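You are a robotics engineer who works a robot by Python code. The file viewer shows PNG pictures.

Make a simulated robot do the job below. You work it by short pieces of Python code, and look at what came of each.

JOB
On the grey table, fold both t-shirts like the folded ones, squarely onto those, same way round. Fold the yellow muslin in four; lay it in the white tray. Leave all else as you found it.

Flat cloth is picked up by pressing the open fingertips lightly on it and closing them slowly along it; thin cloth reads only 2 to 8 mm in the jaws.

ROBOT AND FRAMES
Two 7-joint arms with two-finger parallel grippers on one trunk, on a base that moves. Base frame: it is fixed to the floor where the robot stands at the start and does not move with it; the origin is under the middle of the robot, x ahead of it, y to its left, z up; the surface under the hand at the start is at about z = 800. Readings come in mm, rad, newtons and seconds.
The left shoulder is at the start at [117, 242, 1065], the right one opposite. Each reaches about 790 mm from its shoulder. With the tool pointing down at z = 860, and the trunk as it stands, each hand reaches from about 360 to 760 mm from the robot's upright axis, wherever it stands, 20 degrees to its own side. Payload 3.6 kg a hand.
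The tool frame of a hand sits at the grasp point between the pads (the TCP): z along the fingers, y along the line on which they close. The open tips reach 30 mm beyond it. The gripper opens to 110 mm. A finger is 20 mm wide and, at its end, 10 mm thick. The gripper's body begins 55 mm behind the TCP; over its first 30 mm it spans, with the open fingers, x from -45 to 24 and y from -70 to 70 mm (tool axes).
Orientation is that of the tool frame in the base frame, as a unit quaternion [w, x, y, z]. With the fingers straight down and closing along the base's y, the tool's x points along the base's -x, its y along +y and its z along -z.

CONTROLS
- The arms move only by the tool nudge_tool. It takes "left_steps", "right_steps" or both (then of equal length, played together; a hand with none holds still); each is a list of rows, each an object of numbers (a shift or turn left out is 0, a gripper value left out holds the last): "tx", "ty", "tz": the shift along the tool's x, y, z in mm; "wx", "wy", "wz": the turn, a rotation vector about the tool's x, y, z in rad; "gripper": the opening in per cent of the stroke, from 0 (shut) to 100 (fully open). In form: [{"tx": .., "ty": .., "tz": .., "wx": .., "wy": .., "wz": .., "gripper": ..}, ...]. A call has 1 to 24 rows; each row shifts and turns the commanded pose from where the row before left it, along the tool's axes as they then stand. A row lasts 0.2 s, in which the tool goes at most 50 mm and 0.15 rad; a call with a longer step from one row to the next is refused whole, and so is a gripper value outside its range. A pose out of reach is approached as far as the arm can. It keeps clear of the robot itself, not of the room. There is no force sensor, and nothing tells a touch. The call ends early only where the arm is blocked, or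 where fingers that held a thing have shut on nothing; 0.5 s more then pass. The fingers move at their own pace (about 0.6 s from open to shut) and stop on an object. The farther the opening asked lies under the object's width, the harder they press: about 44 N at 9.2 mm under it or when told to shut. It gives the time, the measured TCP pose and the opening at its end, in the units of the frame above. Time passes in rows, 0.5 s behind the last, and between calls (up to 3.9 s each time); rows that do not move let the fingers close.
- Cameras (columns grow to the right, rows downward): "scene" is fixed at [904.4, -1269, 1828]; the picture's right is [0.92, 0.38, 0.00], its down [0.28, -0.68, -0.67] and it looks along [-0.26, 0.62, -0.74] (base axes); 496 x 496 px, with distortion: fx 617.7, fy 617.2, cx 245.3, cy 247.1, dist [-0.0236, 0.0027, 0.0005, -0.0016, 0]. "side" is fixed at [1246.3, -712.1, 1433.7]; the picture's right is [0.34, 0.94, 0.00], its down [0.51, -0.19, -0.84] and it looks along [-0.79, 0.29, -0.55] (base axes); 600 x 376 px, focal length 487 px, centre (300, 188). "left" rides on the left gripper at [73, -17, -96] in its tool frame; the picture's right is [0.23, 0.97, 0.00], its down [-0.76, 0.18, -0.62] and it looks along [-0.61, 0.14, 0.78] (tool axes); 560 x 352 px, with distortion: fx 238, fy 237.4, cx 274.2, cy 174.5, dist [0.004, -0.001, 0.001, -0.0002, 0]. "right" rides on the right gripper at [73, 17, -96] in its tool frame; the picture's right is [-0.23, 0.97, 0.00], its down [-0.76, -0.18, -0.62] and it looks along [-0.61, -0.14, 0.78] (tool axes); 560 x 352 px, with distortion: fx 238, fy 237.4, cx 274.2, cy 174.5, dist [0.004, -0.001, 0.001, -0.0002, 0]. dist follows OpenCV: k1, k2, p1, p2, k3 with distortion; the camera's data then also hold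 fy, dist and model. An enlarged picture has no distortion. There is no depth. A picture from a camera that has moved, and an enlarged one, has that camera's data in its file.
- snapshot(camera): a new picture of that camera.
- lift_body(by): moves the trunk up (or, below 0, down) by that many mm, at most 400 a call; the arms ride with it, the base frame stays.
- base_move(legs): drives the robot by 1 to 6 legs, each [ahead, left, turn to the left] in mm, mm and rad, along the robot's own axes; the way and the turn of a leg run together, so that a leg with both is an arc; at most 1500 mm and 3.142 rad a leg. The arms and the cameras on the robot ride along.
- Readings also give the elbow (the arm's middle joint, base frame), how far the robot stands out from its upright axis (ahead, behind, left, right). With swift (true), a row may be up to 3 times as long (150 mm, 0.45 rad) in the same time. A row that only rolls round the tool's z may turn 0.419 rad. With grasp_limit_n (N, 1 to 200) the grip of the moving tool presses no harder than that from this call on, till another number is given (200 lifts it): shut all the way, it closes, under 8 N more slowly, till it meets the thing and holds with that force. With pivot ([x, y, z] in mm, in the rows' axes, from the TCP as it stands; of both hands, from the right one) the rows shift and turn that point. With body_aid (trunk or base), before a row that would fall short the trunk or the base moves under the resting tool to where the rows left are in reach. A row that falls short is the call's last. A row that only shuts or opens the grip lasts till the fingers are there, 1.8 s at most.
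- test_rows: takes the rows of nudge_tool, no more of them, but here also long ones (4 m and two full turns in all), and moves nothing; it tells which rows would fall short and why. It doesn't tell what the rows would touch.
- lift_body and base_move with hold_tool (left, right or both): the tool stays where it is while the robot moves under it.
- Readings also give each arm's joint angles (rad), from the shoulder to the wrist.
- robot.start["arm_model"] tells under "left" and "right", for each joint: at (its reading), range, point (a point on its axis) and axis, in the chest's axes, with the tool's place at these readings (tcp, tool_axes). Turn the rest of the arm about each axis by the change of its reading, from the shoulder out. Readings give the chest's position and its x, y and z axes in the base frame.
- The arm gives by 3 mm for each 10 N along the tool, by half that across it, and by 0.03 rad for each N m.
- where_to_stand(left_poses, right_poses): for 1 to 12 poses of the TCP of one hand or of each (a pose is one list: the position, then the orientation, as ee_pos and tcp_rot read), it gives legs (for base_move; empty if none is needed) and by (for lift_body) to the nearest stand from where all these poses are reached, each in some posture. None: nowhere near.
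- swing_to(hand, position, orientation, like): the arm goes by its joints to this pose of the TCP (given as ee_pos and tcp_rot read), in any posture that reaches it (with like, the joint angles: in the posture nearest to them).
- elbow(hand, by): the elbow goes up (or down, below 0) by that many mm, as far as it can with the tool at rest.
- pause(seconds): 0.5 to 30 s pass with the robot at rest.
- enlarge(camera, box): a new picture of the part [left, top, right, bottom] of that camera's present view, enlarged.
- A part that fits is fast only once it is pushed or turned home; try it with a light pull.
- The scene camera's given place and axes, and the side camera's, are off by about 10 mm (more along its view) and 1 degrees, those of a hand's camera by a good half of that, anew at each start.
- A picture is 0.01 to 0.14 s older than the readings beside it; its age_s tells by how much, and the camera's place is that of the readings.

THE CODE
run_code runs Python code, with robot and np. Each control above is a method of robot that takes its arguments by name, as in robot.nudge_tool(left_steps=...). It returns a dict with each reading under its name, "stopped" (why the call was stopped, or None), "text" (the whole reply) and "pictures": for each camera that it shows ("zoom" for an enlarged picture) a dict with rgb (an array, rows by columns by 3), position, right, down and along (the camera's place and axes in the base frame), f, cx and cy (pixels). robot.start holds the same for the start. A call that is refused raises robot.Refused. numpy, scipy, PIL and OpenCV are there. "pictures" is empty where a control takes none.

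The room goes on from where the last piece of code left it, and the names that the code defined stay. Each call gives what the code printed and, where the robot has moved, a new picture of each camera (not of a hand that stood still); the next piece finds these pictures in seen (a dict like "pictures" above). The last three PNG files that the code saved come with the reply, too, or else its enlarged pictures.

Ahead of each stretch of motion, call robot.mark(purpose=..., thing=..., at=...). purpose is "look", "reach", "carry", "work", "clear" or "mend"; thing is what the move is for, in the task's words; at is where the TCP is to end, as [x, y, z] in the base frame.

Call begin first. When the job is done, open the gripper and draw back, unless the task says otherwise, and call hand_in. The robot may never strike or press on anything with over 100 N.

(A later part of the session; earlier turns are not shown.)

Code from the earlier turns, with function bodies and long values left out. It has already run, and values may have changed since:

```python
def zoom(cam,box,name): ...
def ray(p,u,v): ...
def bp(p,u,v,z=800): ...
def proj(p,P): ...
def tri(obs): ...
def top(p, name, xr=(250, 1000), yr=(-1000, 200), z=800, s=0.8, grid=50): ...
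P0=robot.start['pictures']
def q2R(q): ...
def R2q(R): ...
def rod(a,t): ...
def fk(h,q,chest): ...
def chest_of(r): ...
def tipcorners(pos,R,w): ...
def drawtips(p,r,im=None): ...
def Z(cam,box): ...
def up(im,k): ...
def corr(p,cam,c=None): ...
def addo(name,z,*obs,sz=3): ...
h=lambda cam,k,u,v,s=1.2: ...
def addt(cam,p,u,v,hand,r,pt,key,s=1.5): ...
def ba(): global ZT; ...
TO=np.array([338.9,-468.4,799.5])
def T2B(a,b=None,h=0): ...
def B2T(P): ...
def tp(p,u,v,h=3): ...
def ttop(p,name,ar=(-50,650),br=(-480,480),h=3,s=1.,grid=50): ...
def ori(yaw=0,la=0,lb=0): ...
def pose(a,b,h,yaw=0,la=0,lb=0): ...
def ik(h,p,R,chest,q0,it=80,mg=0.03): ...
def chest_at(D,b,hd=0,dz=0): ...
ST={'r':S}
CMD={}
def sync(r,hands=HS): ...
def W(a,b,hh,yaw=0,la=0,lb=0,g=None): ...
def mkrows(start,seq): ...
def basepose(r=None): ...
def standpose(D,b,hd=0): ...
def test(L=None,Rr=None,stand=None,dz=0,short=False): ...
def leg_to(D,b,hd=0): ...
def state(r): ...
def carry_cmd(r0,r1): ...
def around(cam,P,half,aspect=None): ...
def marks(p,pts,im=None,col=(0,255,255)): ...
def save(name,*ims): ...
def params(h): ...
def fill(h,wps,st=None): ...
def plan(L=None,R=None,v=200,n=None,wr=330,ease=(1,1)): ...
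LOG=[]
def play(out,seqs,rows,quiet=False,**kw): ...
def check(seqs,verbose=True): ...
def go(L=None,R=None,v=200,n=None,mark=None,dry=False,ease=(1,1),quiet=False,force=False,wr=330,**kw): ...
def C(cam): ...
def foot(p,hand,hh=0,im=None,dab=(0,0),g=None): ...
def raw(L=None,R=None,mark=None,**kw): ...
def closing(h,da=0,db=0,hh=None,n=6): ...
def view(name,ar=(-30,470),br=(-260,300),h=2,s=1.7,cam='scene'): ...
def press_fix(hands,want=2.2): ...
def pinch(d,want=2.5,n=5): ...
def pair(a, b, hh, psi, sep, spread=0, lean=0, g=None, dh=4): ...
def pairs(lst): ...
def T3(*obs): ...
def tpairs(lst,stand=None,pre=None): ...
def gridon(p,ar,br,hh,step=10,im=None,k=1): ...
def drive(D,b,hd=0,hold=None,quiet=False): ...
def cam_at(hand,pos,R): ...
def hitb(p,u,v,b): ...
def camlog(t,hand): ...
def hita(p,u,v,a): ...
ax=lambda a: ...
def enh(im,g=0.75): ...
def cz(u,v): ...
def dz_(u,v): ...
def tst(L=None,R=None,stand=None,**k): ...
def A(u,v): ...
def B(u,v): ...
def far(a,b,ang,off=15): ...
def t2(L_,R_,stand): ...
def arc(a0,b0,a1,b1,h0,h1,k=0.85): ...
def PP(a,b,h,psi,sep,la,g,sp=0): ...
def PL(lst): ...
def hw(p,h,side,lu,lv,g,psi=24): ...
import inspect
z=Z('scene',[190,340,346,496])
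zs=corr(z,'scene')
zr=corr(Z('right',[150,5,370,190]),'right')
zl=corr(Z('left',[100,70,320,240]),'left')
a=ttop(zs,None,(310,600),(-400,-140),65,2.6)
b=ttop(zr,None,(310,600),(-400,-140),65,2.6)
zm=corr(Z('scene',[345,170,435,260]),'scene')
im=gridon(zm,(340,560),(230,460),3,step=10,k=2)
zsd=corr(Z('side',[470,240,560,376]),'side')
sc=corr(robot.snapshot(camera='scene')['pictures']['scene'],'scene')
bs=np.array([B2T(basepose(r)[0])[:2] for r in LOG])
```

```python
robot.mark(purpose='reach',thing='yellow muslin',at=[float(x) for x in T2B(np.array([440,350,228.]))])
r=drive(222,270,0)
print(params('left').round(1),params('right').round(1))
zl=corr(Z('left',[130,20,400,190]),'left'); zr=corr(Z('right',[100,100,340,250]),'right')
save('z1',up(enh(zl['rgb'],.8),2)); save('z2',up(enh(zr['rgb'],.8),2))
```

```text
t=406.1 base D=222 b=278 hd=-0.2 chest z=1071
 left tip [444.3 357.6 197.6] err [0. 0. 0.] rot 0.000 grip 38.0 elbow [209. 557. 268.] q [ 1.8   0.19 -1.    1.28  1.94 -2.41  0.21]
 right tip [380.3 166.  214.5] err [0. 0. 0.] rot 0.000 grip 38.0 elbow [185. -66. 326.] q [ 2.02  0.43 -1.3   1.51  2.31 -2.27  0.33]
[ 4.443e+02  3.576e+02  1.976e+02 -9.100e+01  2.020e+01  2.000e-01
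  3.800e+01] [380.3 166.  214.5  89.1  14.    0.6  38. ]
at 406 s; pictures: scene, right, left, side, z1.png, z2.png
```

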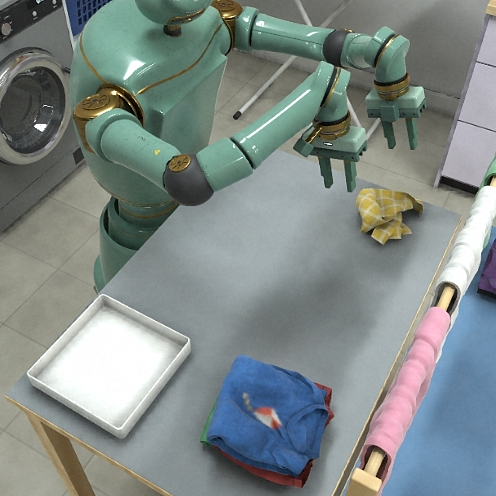

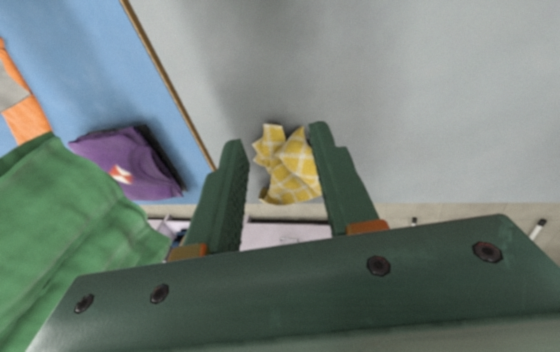

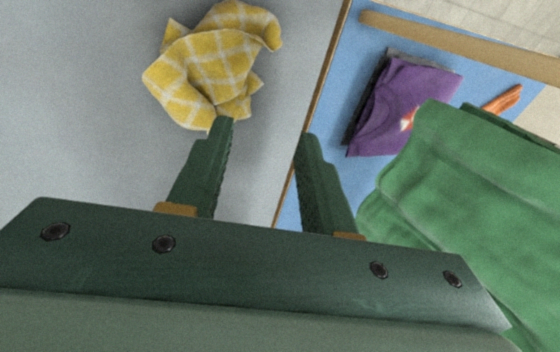

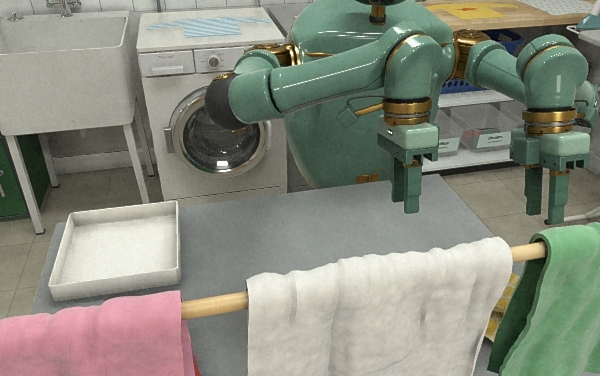

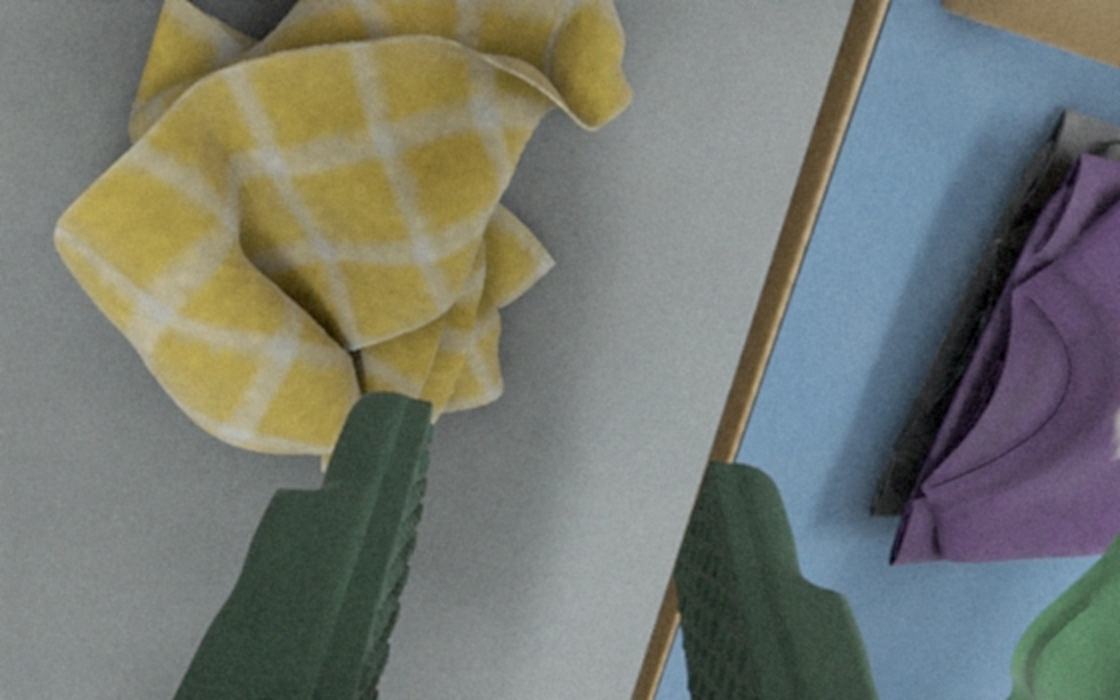

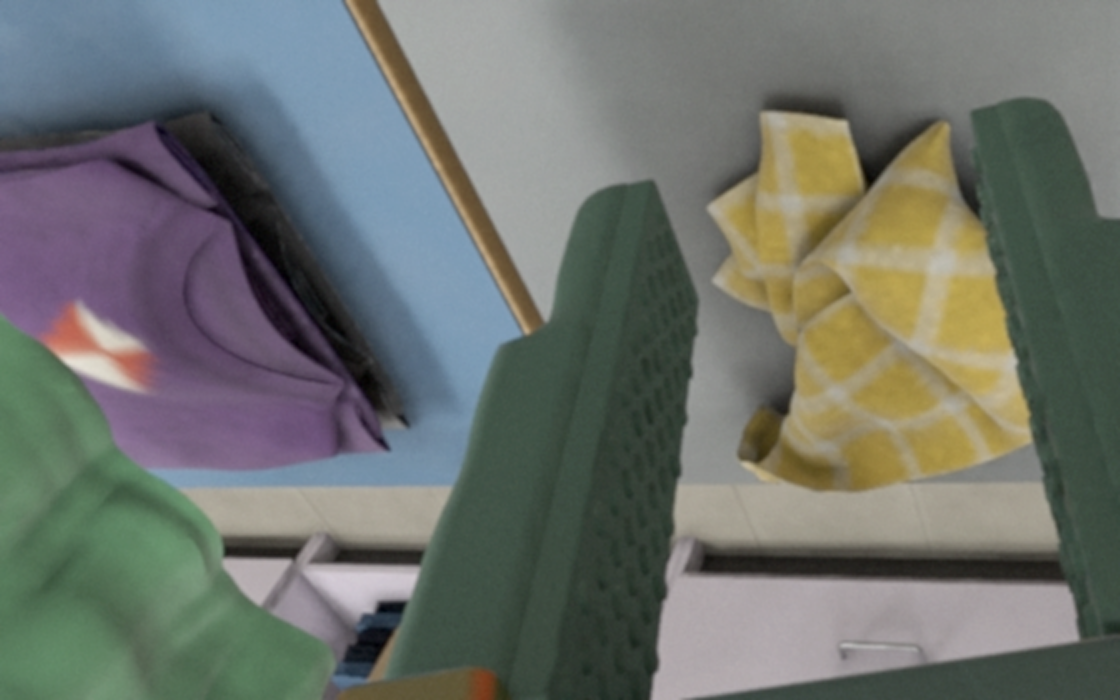

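```python
zl=corr(Z('left',[120,0,310,140]),'left'); zr=corr(Z('right',[235,115,335,212]),'right')
save('z1',up(enh(zl['rgb'],.9),2.5)); save('z2',up(enh(zr['rgb'],1),2.5))
zm2=corr(Z('scene',[375,190,430,250]),'scene'); save('z3',up(zm2['rgb'],2))
```

```text
at 406 s; pictures: z1.png, z2.png, z3.png
```

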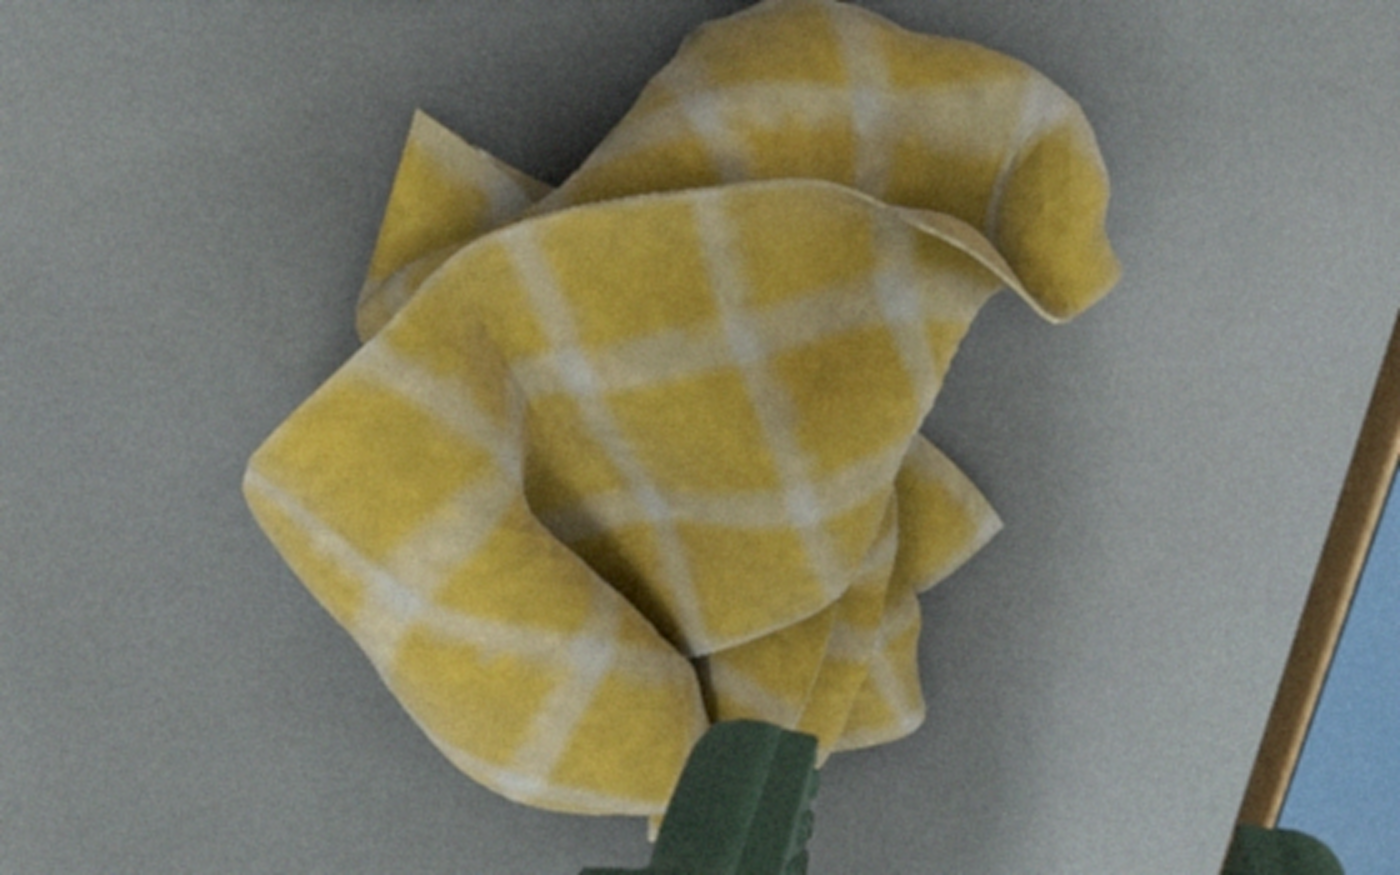

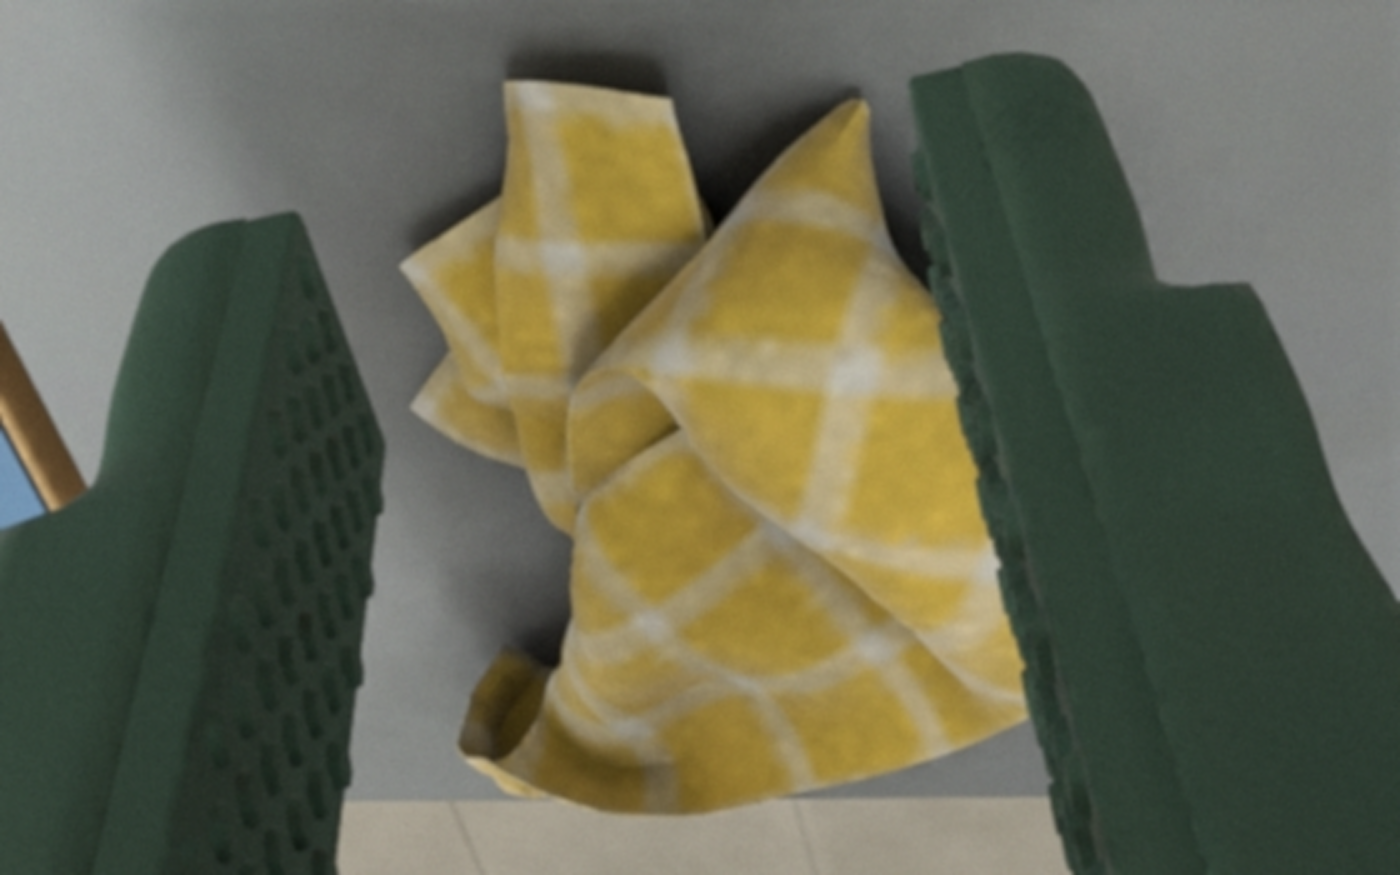

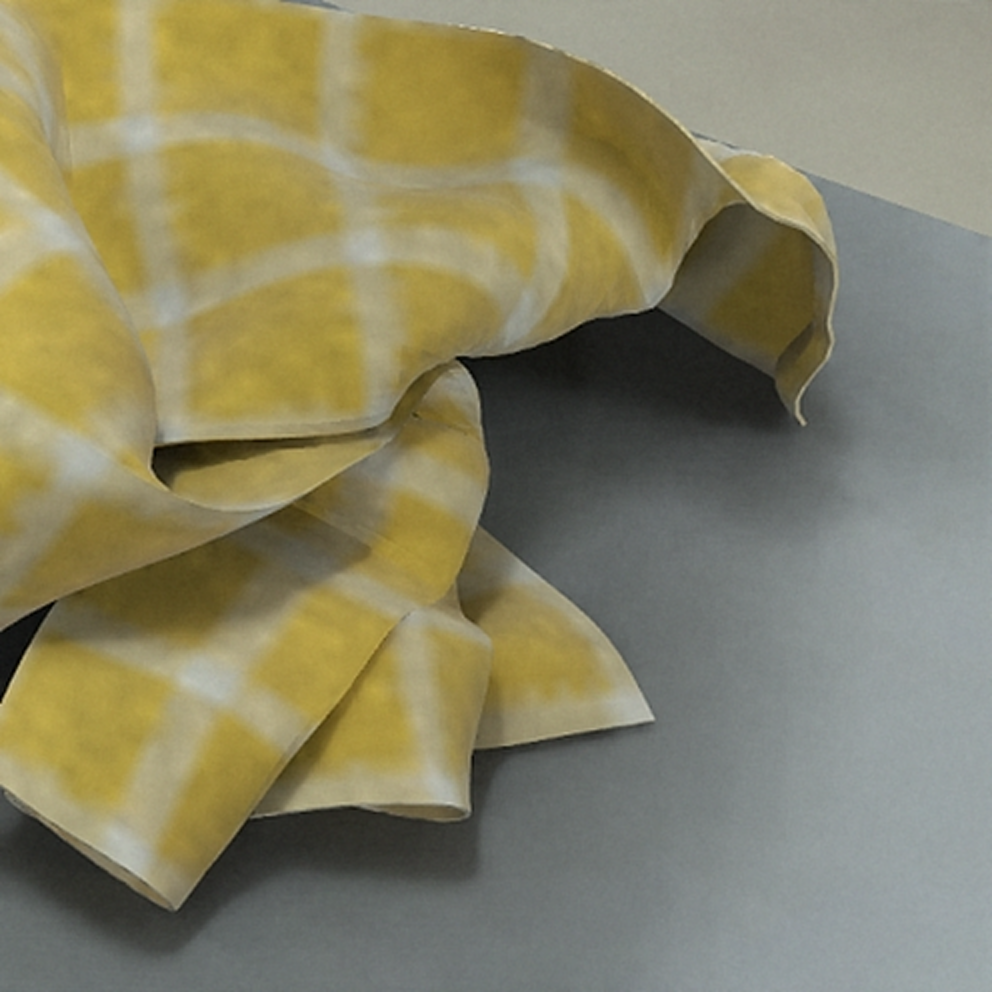

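```python
k=2.5
print('C1',T3((zm,737/2,700/2),(zl,1002/k,523/k),(zr,412/k,408/k)))
print('C2a',T3((zm2,805/2,425/2),(zl,1120/k,270/k)))
print('C2b',T3((zm2,805/2,425/2),(zr,503/k,650/k)))
print('bend',T3((zm2,835/2,250/2),(zl,1060/k,320/k),(zr,460/k,748/k)))
print('C4',[tp(zl,418/k,110/k,h) for h in (0,10,20,30)])
print('C4 edge end',[tp(zl,360/k,320/k,h) for h in (0,10,20,30)])
print('C4 border end',[tp(zl,555/k,187/k,h) for h in (0,10,20,30)])
print('pleat',[tp(zl,247/k,475/k,h) for h in (30,50,70)])
print('x1',T3((zm,398/2,305/2),(zl,580/k,378/k),(zr,878/k,645/k)))
print('x2',T3((zm,545/2,383/2),(zl,803/k,512/k),(zr,650/k,627/k)))
print('x3',T3((zm,238/2,458/2),(zl,595/k,655/k),(zr,855/k,375/k)))
print('x4',T3((zm,228/2,300/2),(zl,405/k,600/k)))
print('e1',T3((zm,395/2,212/2),(zl,520/k,228/k),(zr,935/k,755/k)))
print('e2',T3((zm,530/2,230/2),(zl,708/k,190/k),(zr,800/k,793/k)))
print('e3',T3((zm,672/2,254/2),(zl,890/k,205/k),(zr,660/k,813/k)))
print(B2T(zl['position']).round(0),B2T(zr['position']).round(0))
```

```text
C1 (array([517., 325.,   6.]), [[-4.6, -10.2], [4.4, -4.1], [-3.4, -10.2]])
C2a (array([523., 376.,  17.]), [[5.3, -0.9], [-3.0, 0.7]])
C2b (array([520., 401.,  -2.]), [[6.7, -11.6], [0.9, -6.7]])
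bend (array([510., 376.,  49.]), [[-30.6, -14.2], [20.0, -6.9], [-3.4, -11.0]])
C4 [array([402.4, 378.5,   0. ]), array([402.1, 380.1,  10. ]), array([401.7, 381.6,  20. ]), array([401.4, 383.2,  30. ])]
C4 edge end [array([391.3, 345. ,   0. ]), array([391.4, 347.6,  10. ]), array([391.4, 350.2,  20. ]), array([391.4, 352.9,  30. ])]
C4 border end [array([423.9, 370.7,   0. ]), array([422.9, 372.5,  10. ]), array([421.9, 374.3,  20. ]), array([420.9, 376.1,  30. ])]
pleat [array([372.8, 326.8,  30. ]), array([374.2, 333.9,  50. ]), array([375.6, 341. ,  70. ])]
x1 (array([422., 355.,  49.]), [[-3.4, -6.7], [-0.7, -3.5], [-6.0, -6.0]])
x2 (array([459., 340.,  57.]), [[-3.4, -9.1], [2.7, -3.3], [-4.0, -8.6]])
x3 (array([418., 302.,  41.]), [[18.2, 0.7], [-20.5, 1.3], [-4.7, -2.5]])
x4 (array([396., 321.,  62.]), [[-1.8, -0.5], [2.0, -0.3]])
e1 (array([414., 376.,  56.]), [[-1.4, -7.5], [0.0, -2.5], [-3.8, -7.1]])
e2 (array([440., 385.,  56.]), [[-2.2, -8.5], [2.0, -2.7], [-3.3, -8.0]])
e3 (array([469., 388.,  59.]), [[-6.5, -7.5], [6.0, -3.8], [-3.5, -7.2]])
[393. 426. 309.] [338.  95. 326.]
at 406 s; pictures: none, as the robot has not moved
```

```python
zl2=corr(Z('left',[235,0,300,60]),'left'); zr2=corr(Z('right',[250,170,300,210]),'right'); zm3=corr(Z('scene',[398,190,430,222]),'scene')
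save('z1',up(enh(zl2['rgb'],.8),2)); save('z2',up(enh(zr2['rgb'],.8),2)); save('z3',up(enh(zm3['rgb'],.7),2))
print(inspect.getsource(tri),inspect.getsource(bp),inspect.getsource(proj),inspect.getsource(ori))
```

```text
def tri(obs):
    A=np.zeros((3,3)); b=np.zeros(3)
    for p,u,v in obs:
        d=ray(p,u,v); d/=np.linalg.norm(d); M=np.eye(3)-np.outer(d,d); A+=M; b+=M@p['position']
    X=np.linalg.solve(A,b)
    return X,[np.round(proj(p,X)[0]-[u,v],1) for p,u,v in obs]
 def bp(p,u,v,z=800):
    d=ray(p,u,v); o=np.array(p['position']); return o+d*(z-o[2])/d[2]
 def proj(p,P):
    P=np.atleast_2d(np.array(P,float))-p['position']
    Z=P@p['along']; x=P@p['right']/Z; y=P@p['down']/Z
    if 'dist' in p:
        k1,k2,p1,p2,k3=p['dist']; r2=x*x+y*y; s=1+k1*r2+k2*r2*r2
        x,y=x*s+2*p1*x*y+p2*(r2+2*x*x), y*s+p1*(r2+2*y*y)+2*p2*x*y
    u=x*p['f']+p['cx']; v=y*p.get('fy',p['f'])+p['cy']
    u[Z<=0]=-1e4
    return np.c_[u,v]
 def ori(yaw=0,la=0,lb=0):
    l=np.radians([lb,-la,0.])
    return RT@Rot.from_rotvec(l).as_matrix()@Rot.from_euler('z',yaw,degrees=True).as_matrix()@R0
at 406 s; pictures: z1.png, z2.png, z3.png
```

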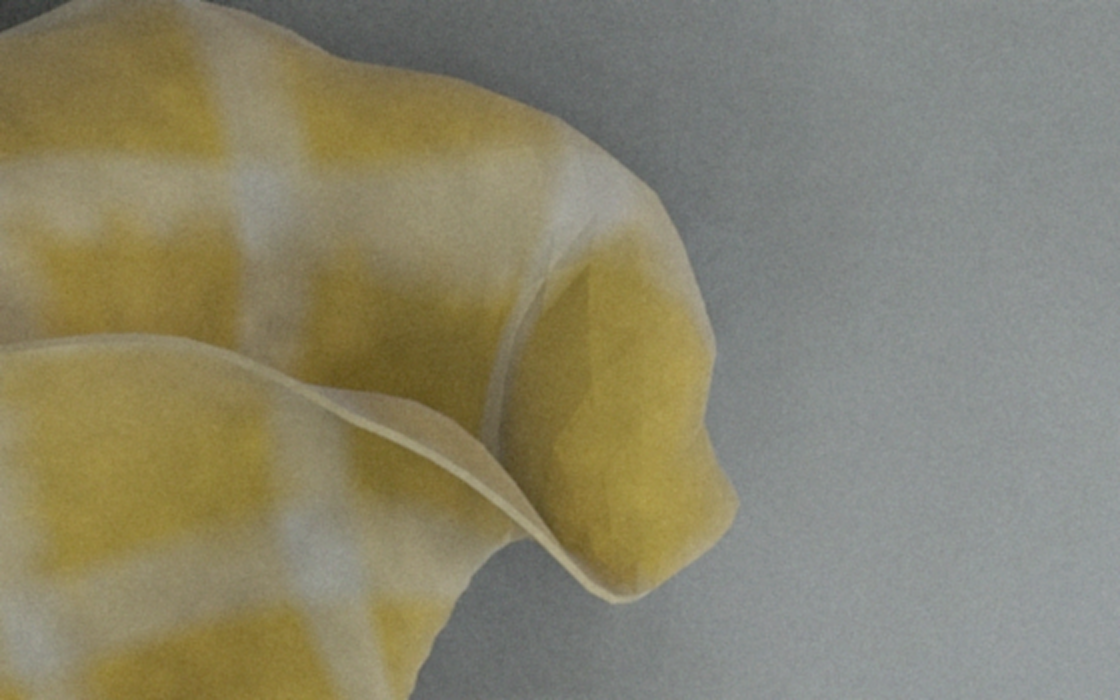

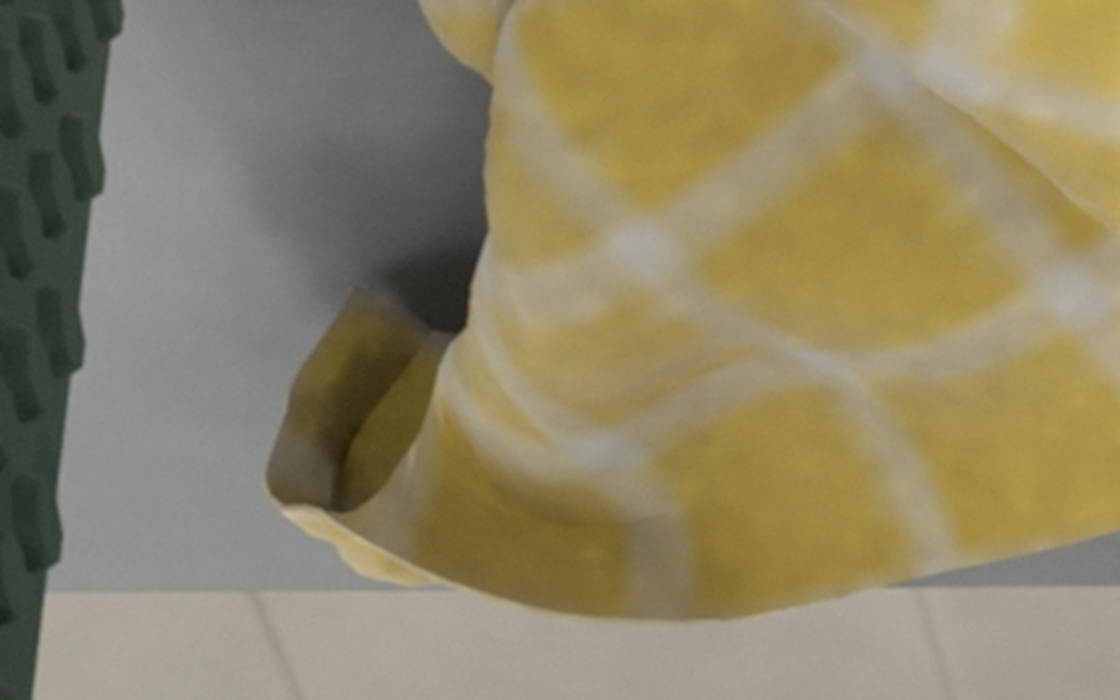

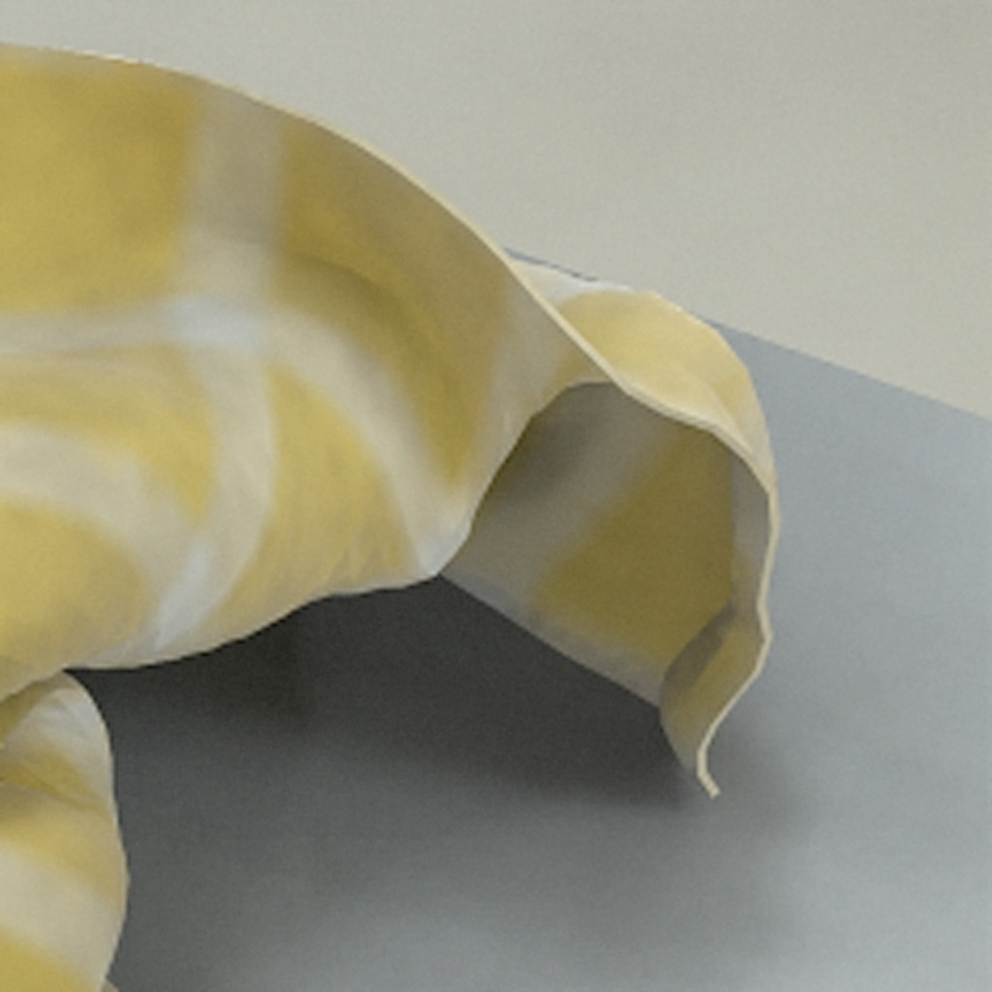

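```python
def T2(*o): 
    X,e=tri([(p,u/2,v/2) for p,u,v in o]); return B2T(X).round(0),[x.tolist() for x in e]
print('tip',T2((zm3,717,795),(zr2,355,288)),T2((zm3,717,795),(zl2,738,500)),T2((zm3,717,795),(zl2,705,440)))
print('kink',T2((zm3,767,635),(zl2,738,500)),T2((zm3,767,635),(zr2,292,385),(zl2,738,500)))
print('l1',T2((zm3,770,500),(zr2,270,480),(zl2,690,560)),T2((zm3,770,500),(zl2,690,560)))
print('apex',T2((zm3,640,400),(zl2,615,600)))
print('l2',T2((zm3,530,290),(zr2,400,555),(zl2,490,480)))
print('bottom l1',T2((zm3,665,705),(zr2,430,330)))
print('vertex',T2((zm3,570,282),(zl2,590,190),(zr2,380,580)))
print('bulge',T2((zm3,440,570),(zr2,445,370)),T2((zm3,440,570),(zl2,470,580)))
for la,lb in ((10,0),(20,0),(25,0),(20,30),(25,30),(15,40),(30,20)):
    print(la,lb,t2([(510,390,10,-90,la,lb,30)],None,None)[:90])
```

```text
tip (array([520., 401.,  -3.]), [[10.6, -18.1], [1.9, -13.7]]) (array([523., 376.,  17.]), [[11.1, -1.9], [-7.9, 1.8]]) (array([522., 380.,  12.]), [[3.2, -0.5], [-2.3, 0.5]])
kink (array([521., 379.,  29.]), [[-7.6, 1.3], [5.6, -1.3]]) (array([518., 382.,  31.]), [[-17.9, -25.2], [-22.9, -18.3], [-1.3, -16.7]])
l1 (array([513., 379.,  46.]), [[-35.3, -28.6], [-13.3, -25.6], [24.5, -15.6]]) (array([515., 377.,  42.]), [[-32.1, 4.8], [24.4, -5.1]])
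apex (array([504., 374.,  50.]), [[-29.1, 3.7], [22.7, -4.6]])
l2 (array([492., 383.,  54.]), [[-27.2, -23.5], [8.1, -23.1], [40.3, -2.9]])
bottom l1 (array([513., 409.,  -3.]), [[9.4, -16.6], [1.6, -12.5]])
vertex (array([499., 401.,  42.]), [[16.0, -18.7], [22.7, 15.6], [26.2, -17.6]])
bulge (array([497., 385.,  25.]), [[13.7, -25.3], [2.2, -20.2]]) (array([495., 369.,  32.]), [[-20.2, 1.7], [15.2, -2.9]])
10 0 every row is in reach
20 0 every row is in reach
25 0 every row is in reach
20 30 every row is in reach
25 30 every row is in reach
15 40 left hand would fall short: row 1 (row 1: the arm is stretched; short by 34.0 mm and 0.105
30 20 every row is in reach
at 406 s; pictures: scene, side
```

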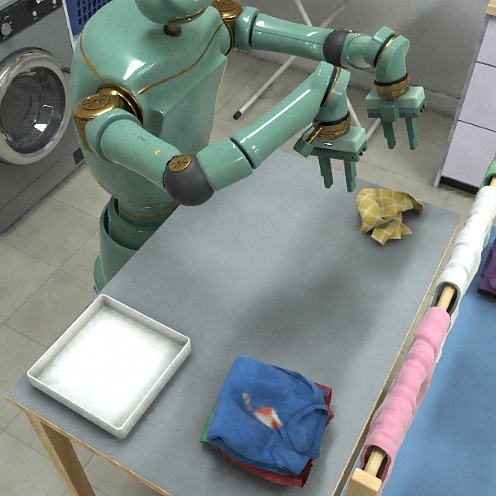

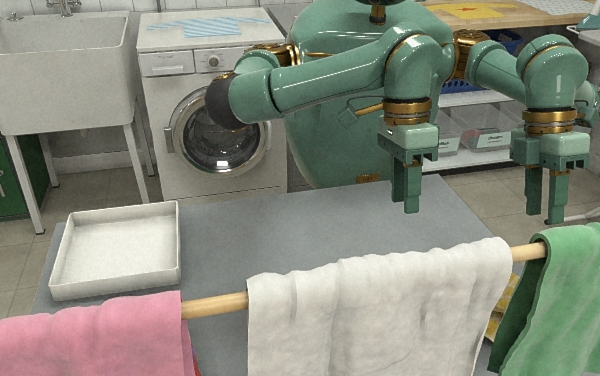

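```python
z4=corr(Z('left',[145,8,205,68]),'left'); save('z1',up(enh(z4['rgb'],.7),2.4))
z1_=corr(Z('left',[225,58,275,125]),'left'); save('z2',up(enh(z1_['rgb'],.7),2.4))
z5=corr(Z('right',[245,118,315,175]),'right'); save('z3',up(enh(z5['rgb'],.9),2.4))
```

```text
at 406 s; pictures: z1.png, z2.png, z3.png
```

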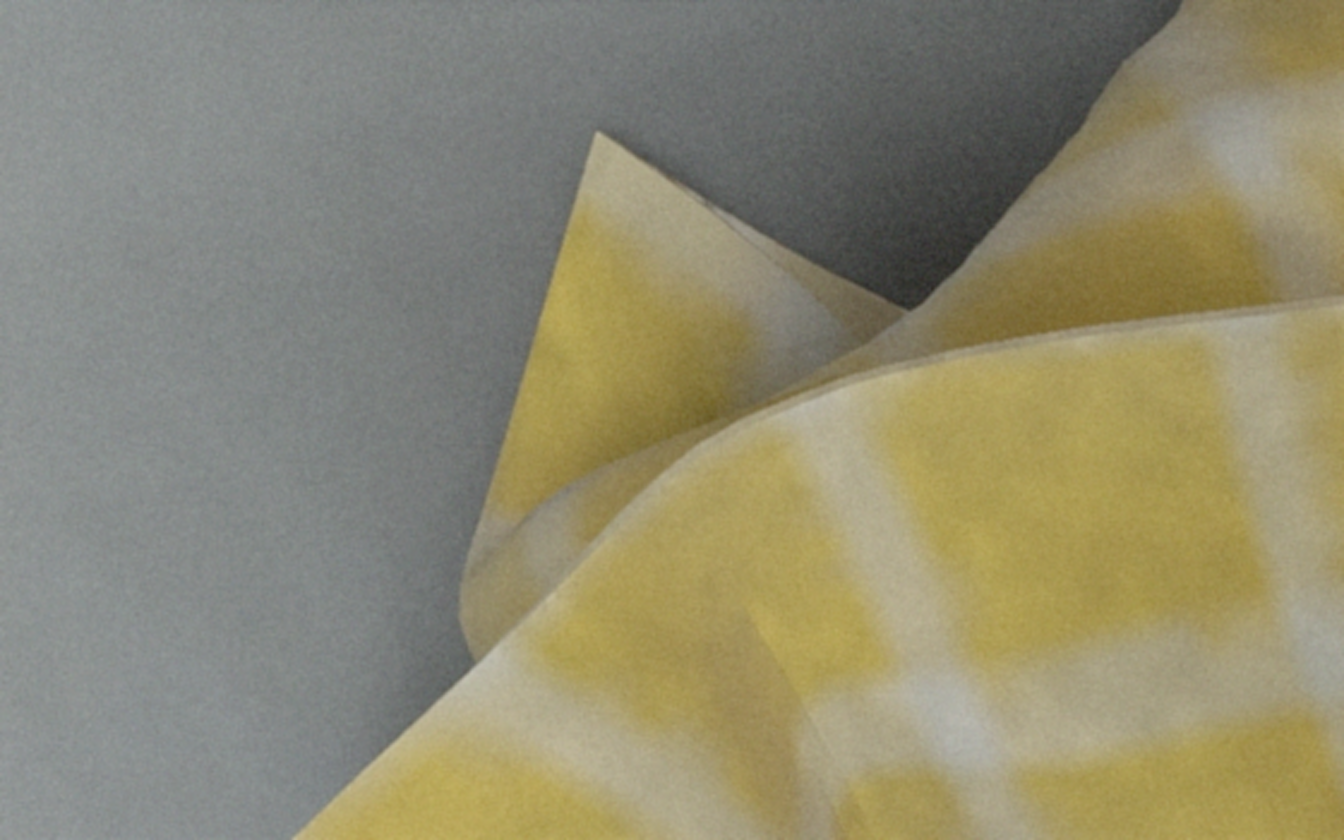

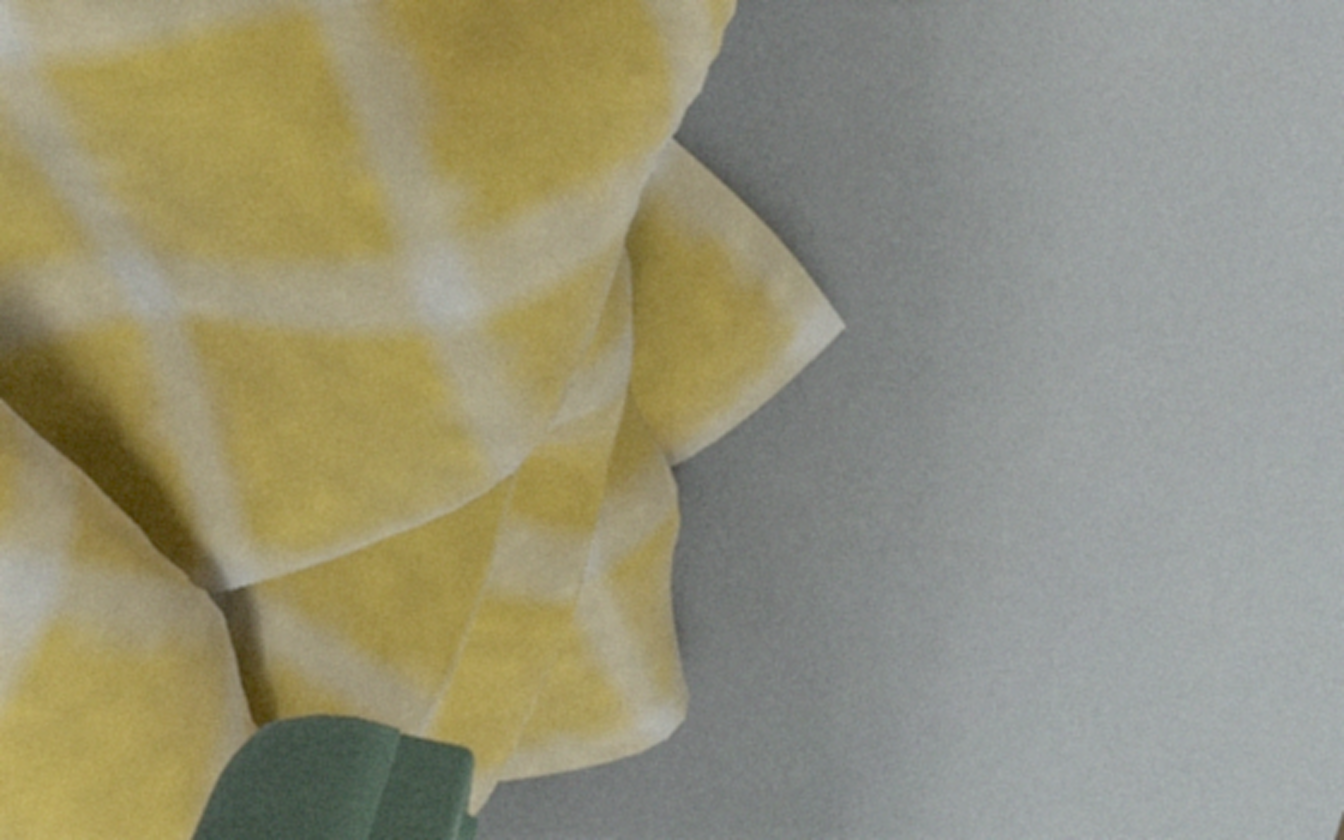

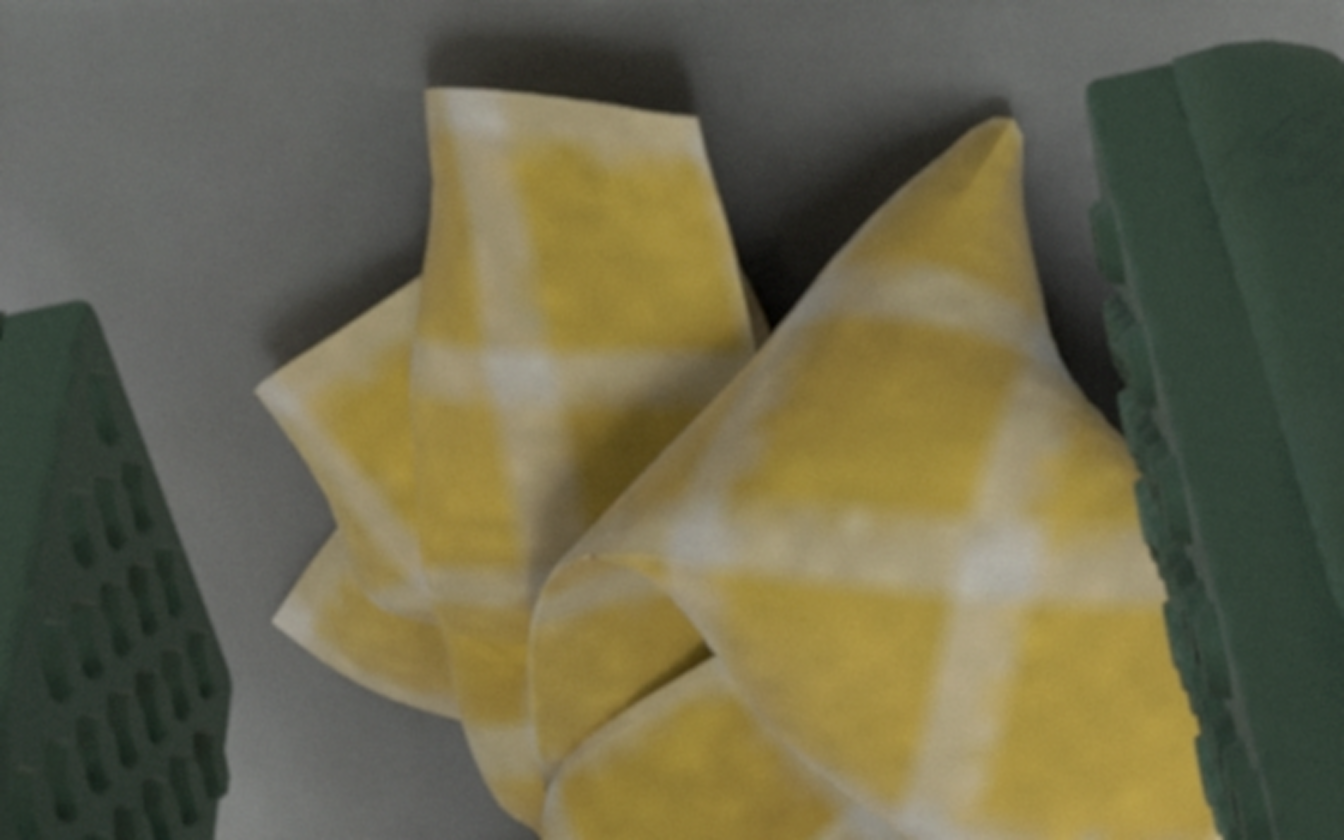

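```python
Lp=(380,520,220,-90,15,-10,45)
for st in (None,(222,340,0),(222,400,0)):
  for yaw,la,lb in ((100,20,33),(100,25,35),(100,30,35),(95,25,40),(100,15,35)):
    print(st,yaw,la,lb,t2([Lp,Lp],[(490,340,70,yaw,la,lb,36),(520,394,10,yaw,la,lb,36)],st)[:150])
```

```text
None 100 20 33 right hand would fall short: row 2 (row 2: the arm is stretched; short by 6.0 mm and 0.0 rad; the last pose is in reach with the trunk moved by -50.0 
None 100 25 35 every row is in reach
None 100 30 35 every row is in reach
None 95 25 40 every row is in reach
None 100 15 35 right hand would fall short: row 2 (row 2: the arm is stretched; short by 27.0 mm and 0.0 rad; the last pose is in reach with the trunk moved by -50.0
(222, 340, 0) 100 20 33 every row is in reach
(222, 340, 0) 100 25 35 every row is in reach
(222, 340, 0) 100 30 35 every row is in reach
(222, 340, 0) 95 25 40 every row is in reach
(222, 340, 0) 100 15 35 every row is in reach
(222, 400, 0) 100 20 33 every row is in reach
(222, 400, 0) 100 25 35 every row is in reach
(222, 400, 0) 100 30 35 every row is in reach
(222, 400, 0) 95 25 40 every row is in reach
(222, 400, 0) 100 15 35 every row is in reach
at 406 s; pictures: scene, side
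```

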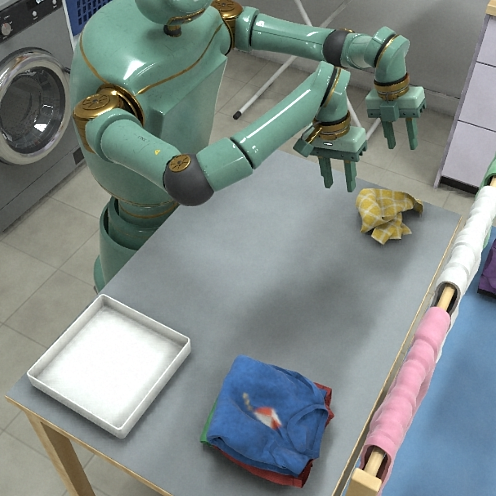

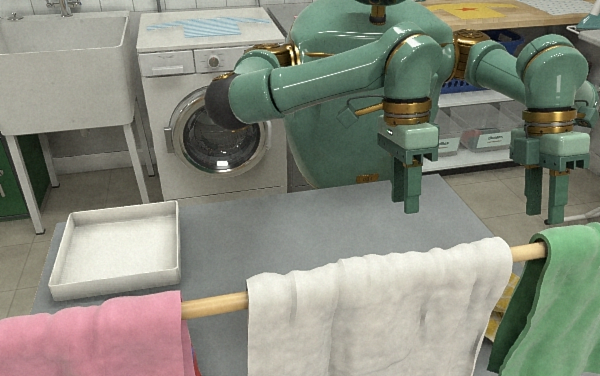

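```python
r=go(L=[(470,374,150,-55,14,0,34),(482,383,92,-27,10,0,30)],v=160,mark=('reach','yellow muslin'))
zl3=corr(Z('left',[190,30,380,160]),'left'); save('z1',up(enh(zl3['rgb'],.85),2.4))
zm4=corr(Z('scene',[380,160,440,222]),'scene'); save('z2',up(zm4['rgb'],2))
```

```text
14 rows
t=409.4 base D=222 b=279 hd=-0.2 chest z=1071
 left tip [481.8 383.1  91.6] err [-0.2  0.1 -0.4] rot 0.003 grip 32.0 elbow [209. 539. 241.] q [ 1.72  0.14 -1.09  0.92  1.79 -2.12  0.92]
 right tip [380.2 165.7 214.5] err [-0.1 -0.3  0. ] rot 0.000 grip 38.0 elbow [185. -66. 326.] q [ 2.02  0.43 -1.3   1.51  2.31 -2.27  0.33]
at 409 s; pictures: scene, left, side, z1.png, z2.png
```

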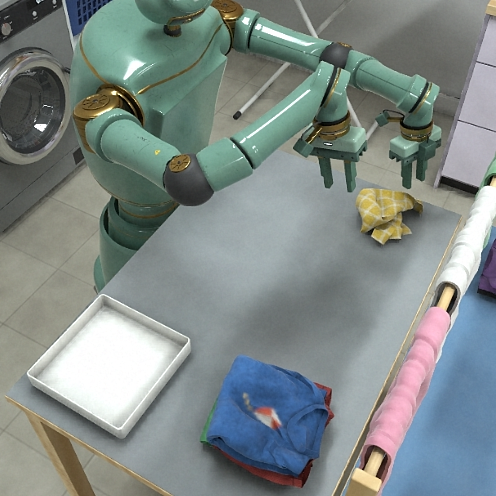

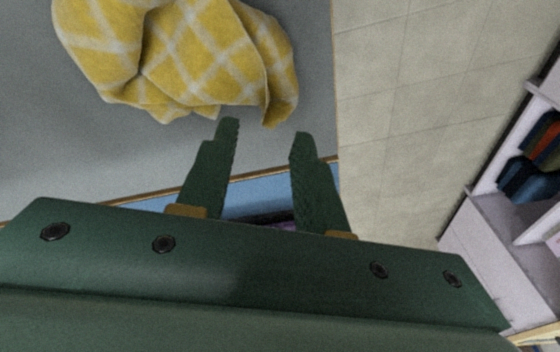

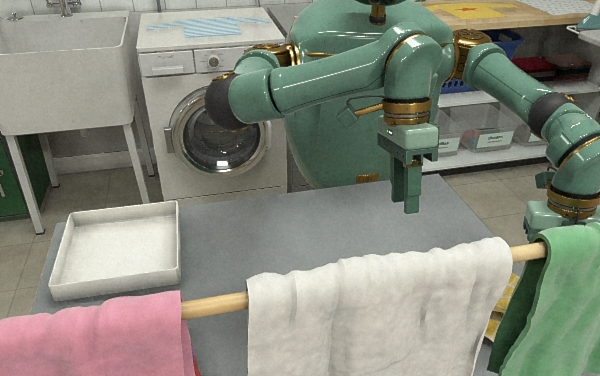

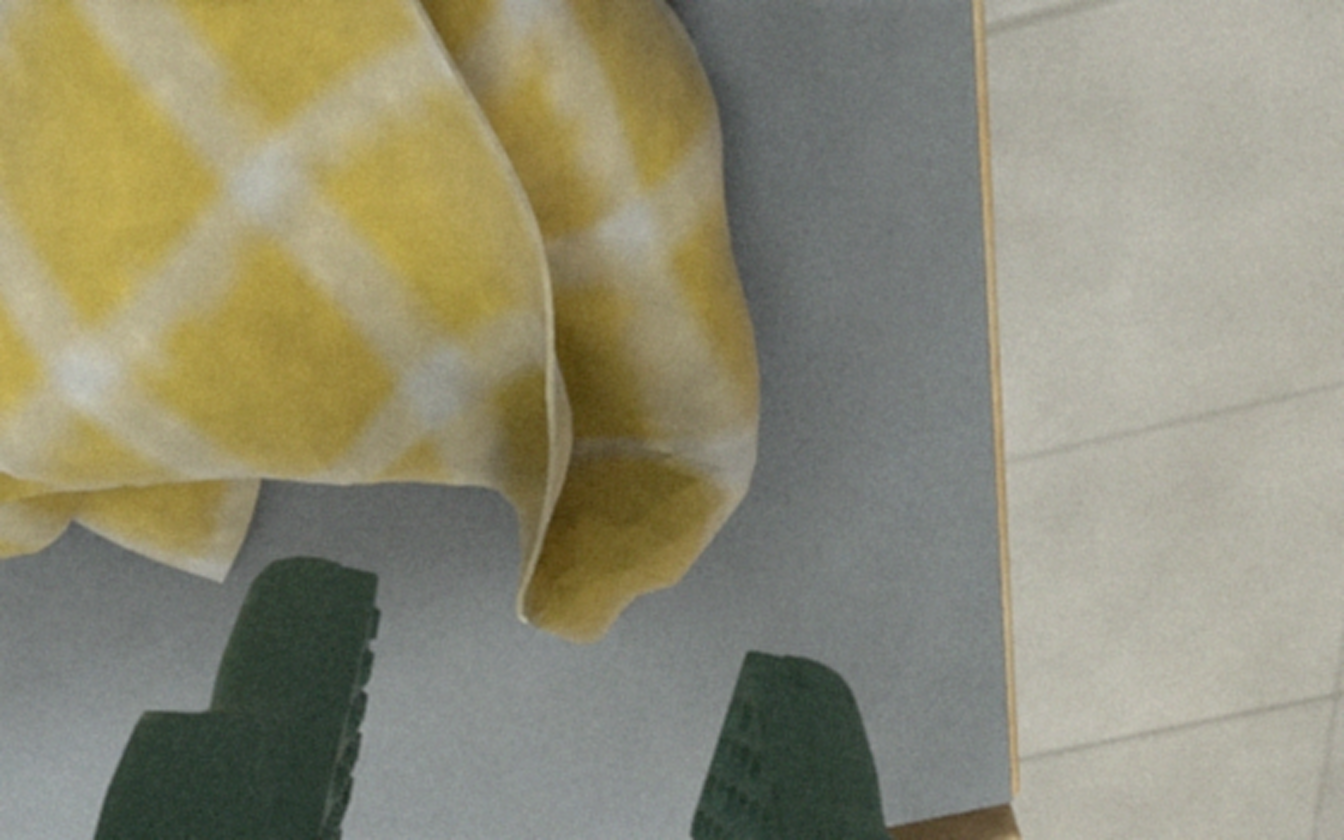

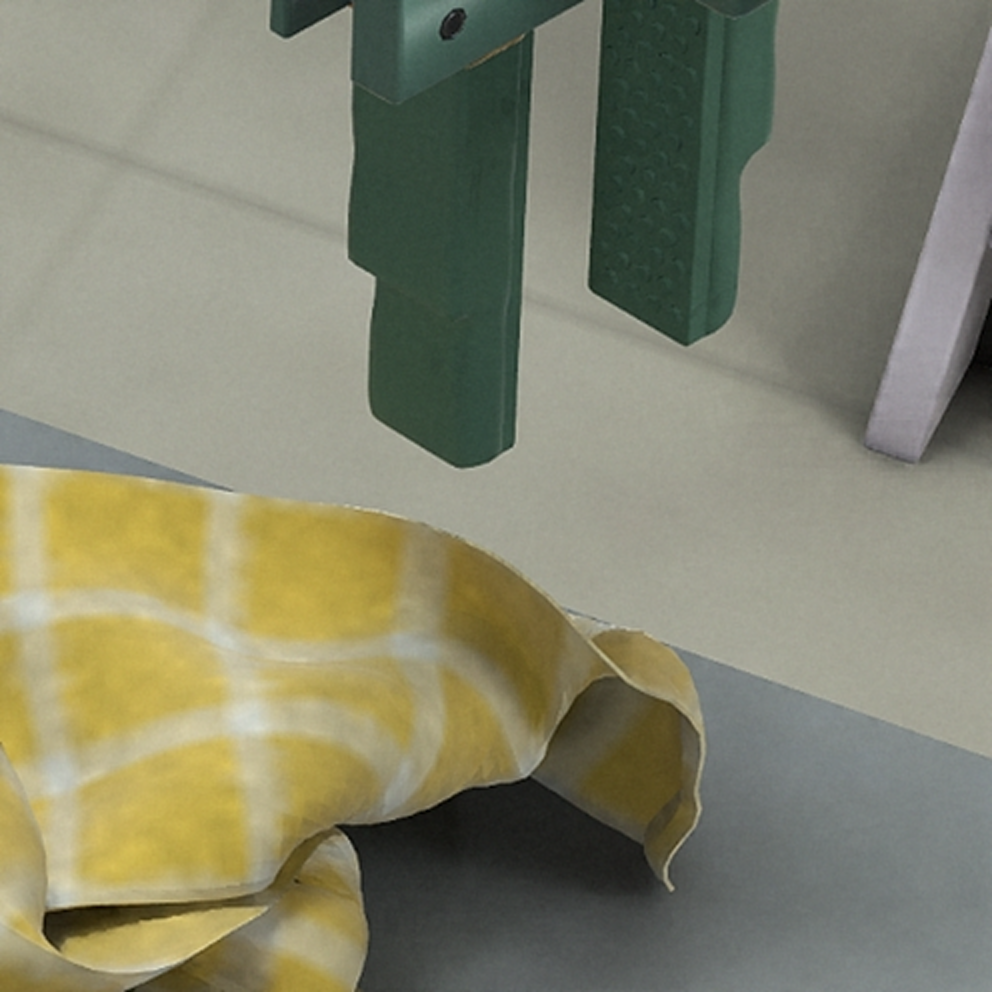

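```python
def TT(*o):
    X,e=tri([(p,u/k,v/k) for p,k,u,v in o]); return B2T(X).round(0),[x.tolist() for x in e]
print('x(3,1)',TT((zl2,2,315,545),(zl3,2.4,435,385)),TT((zl3,2.4,435,385),(zm4,2,410,645)))
print('e3',TT((zl2,2,300,385),(zl3,2.4,548,325)),TT((zl3,2.4,548,325),(zm4,2,430,530)))
print('apex',TT((zl2,2,615,600),(zl3,2.4,522,618)),TT((zl3,2.4,522,618),(zm4,2,635,690)))
for uv in ((552,420),(548,500),(535,560)): print(uv,[tp(zl3,uv[0]/2.4,uv[1]/2.4,h) for h in (50,55,60)])
print('finger',B2T(CMD['left'][0]+CMD['left'][1]@np.array([-10,16,30])), proj(zm4,CMD['left'][0]+CMD['left'][1]@np.array([-10,16,30]))*2,proj(zm4,CMD['left'][0]+CMD['left'][1]@np.array([10,16,30]))*2)
```

```text
x(3,1) (array([470., 375.,  55.]), [[0.1, -5.8], [-3.3, 1.4]]) (array([475., 374.,  45.]), [[1.2, 1.4], [-1.6, 0.4]])
e3 (array([466., 388.,  58.]), [[-1.4, -9.8], [-4.9, 3.4]]) (array([470., 389.,  53.]), [[5.6, 7.0], [-7.1, 1.8]])
apex (array([495., 377.,  63.]), [[0.6, -9.3], [-5.0, 2.2]]) (array([507., 376.,  48.]), [[4.4, 4.8], [-6.3, 2.4]])
(552, 420) [array([479.5, 385.7,  50. ]), array([476.6, 386.3,  55. ]), array([473.8, 386.9,  60. ])]
(548, 500) [array([488.8, 382.8,  50. ]), array([485.7, 383.5,  55. ]), array([482.6, 384.2,  60. ])]
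(535, 560) [array([496.1, 379.3,  50. ]), array([492.7, 380.1,  55. ]), array([489.4, 380.9,  60. ])]
finger [497.92819515 392.71619939  94.80857056] [[670.21867104 368.28673194]] [[568.7852172  307.48927575]]
at 409 s; pictures: none, as the robot has not moved
```

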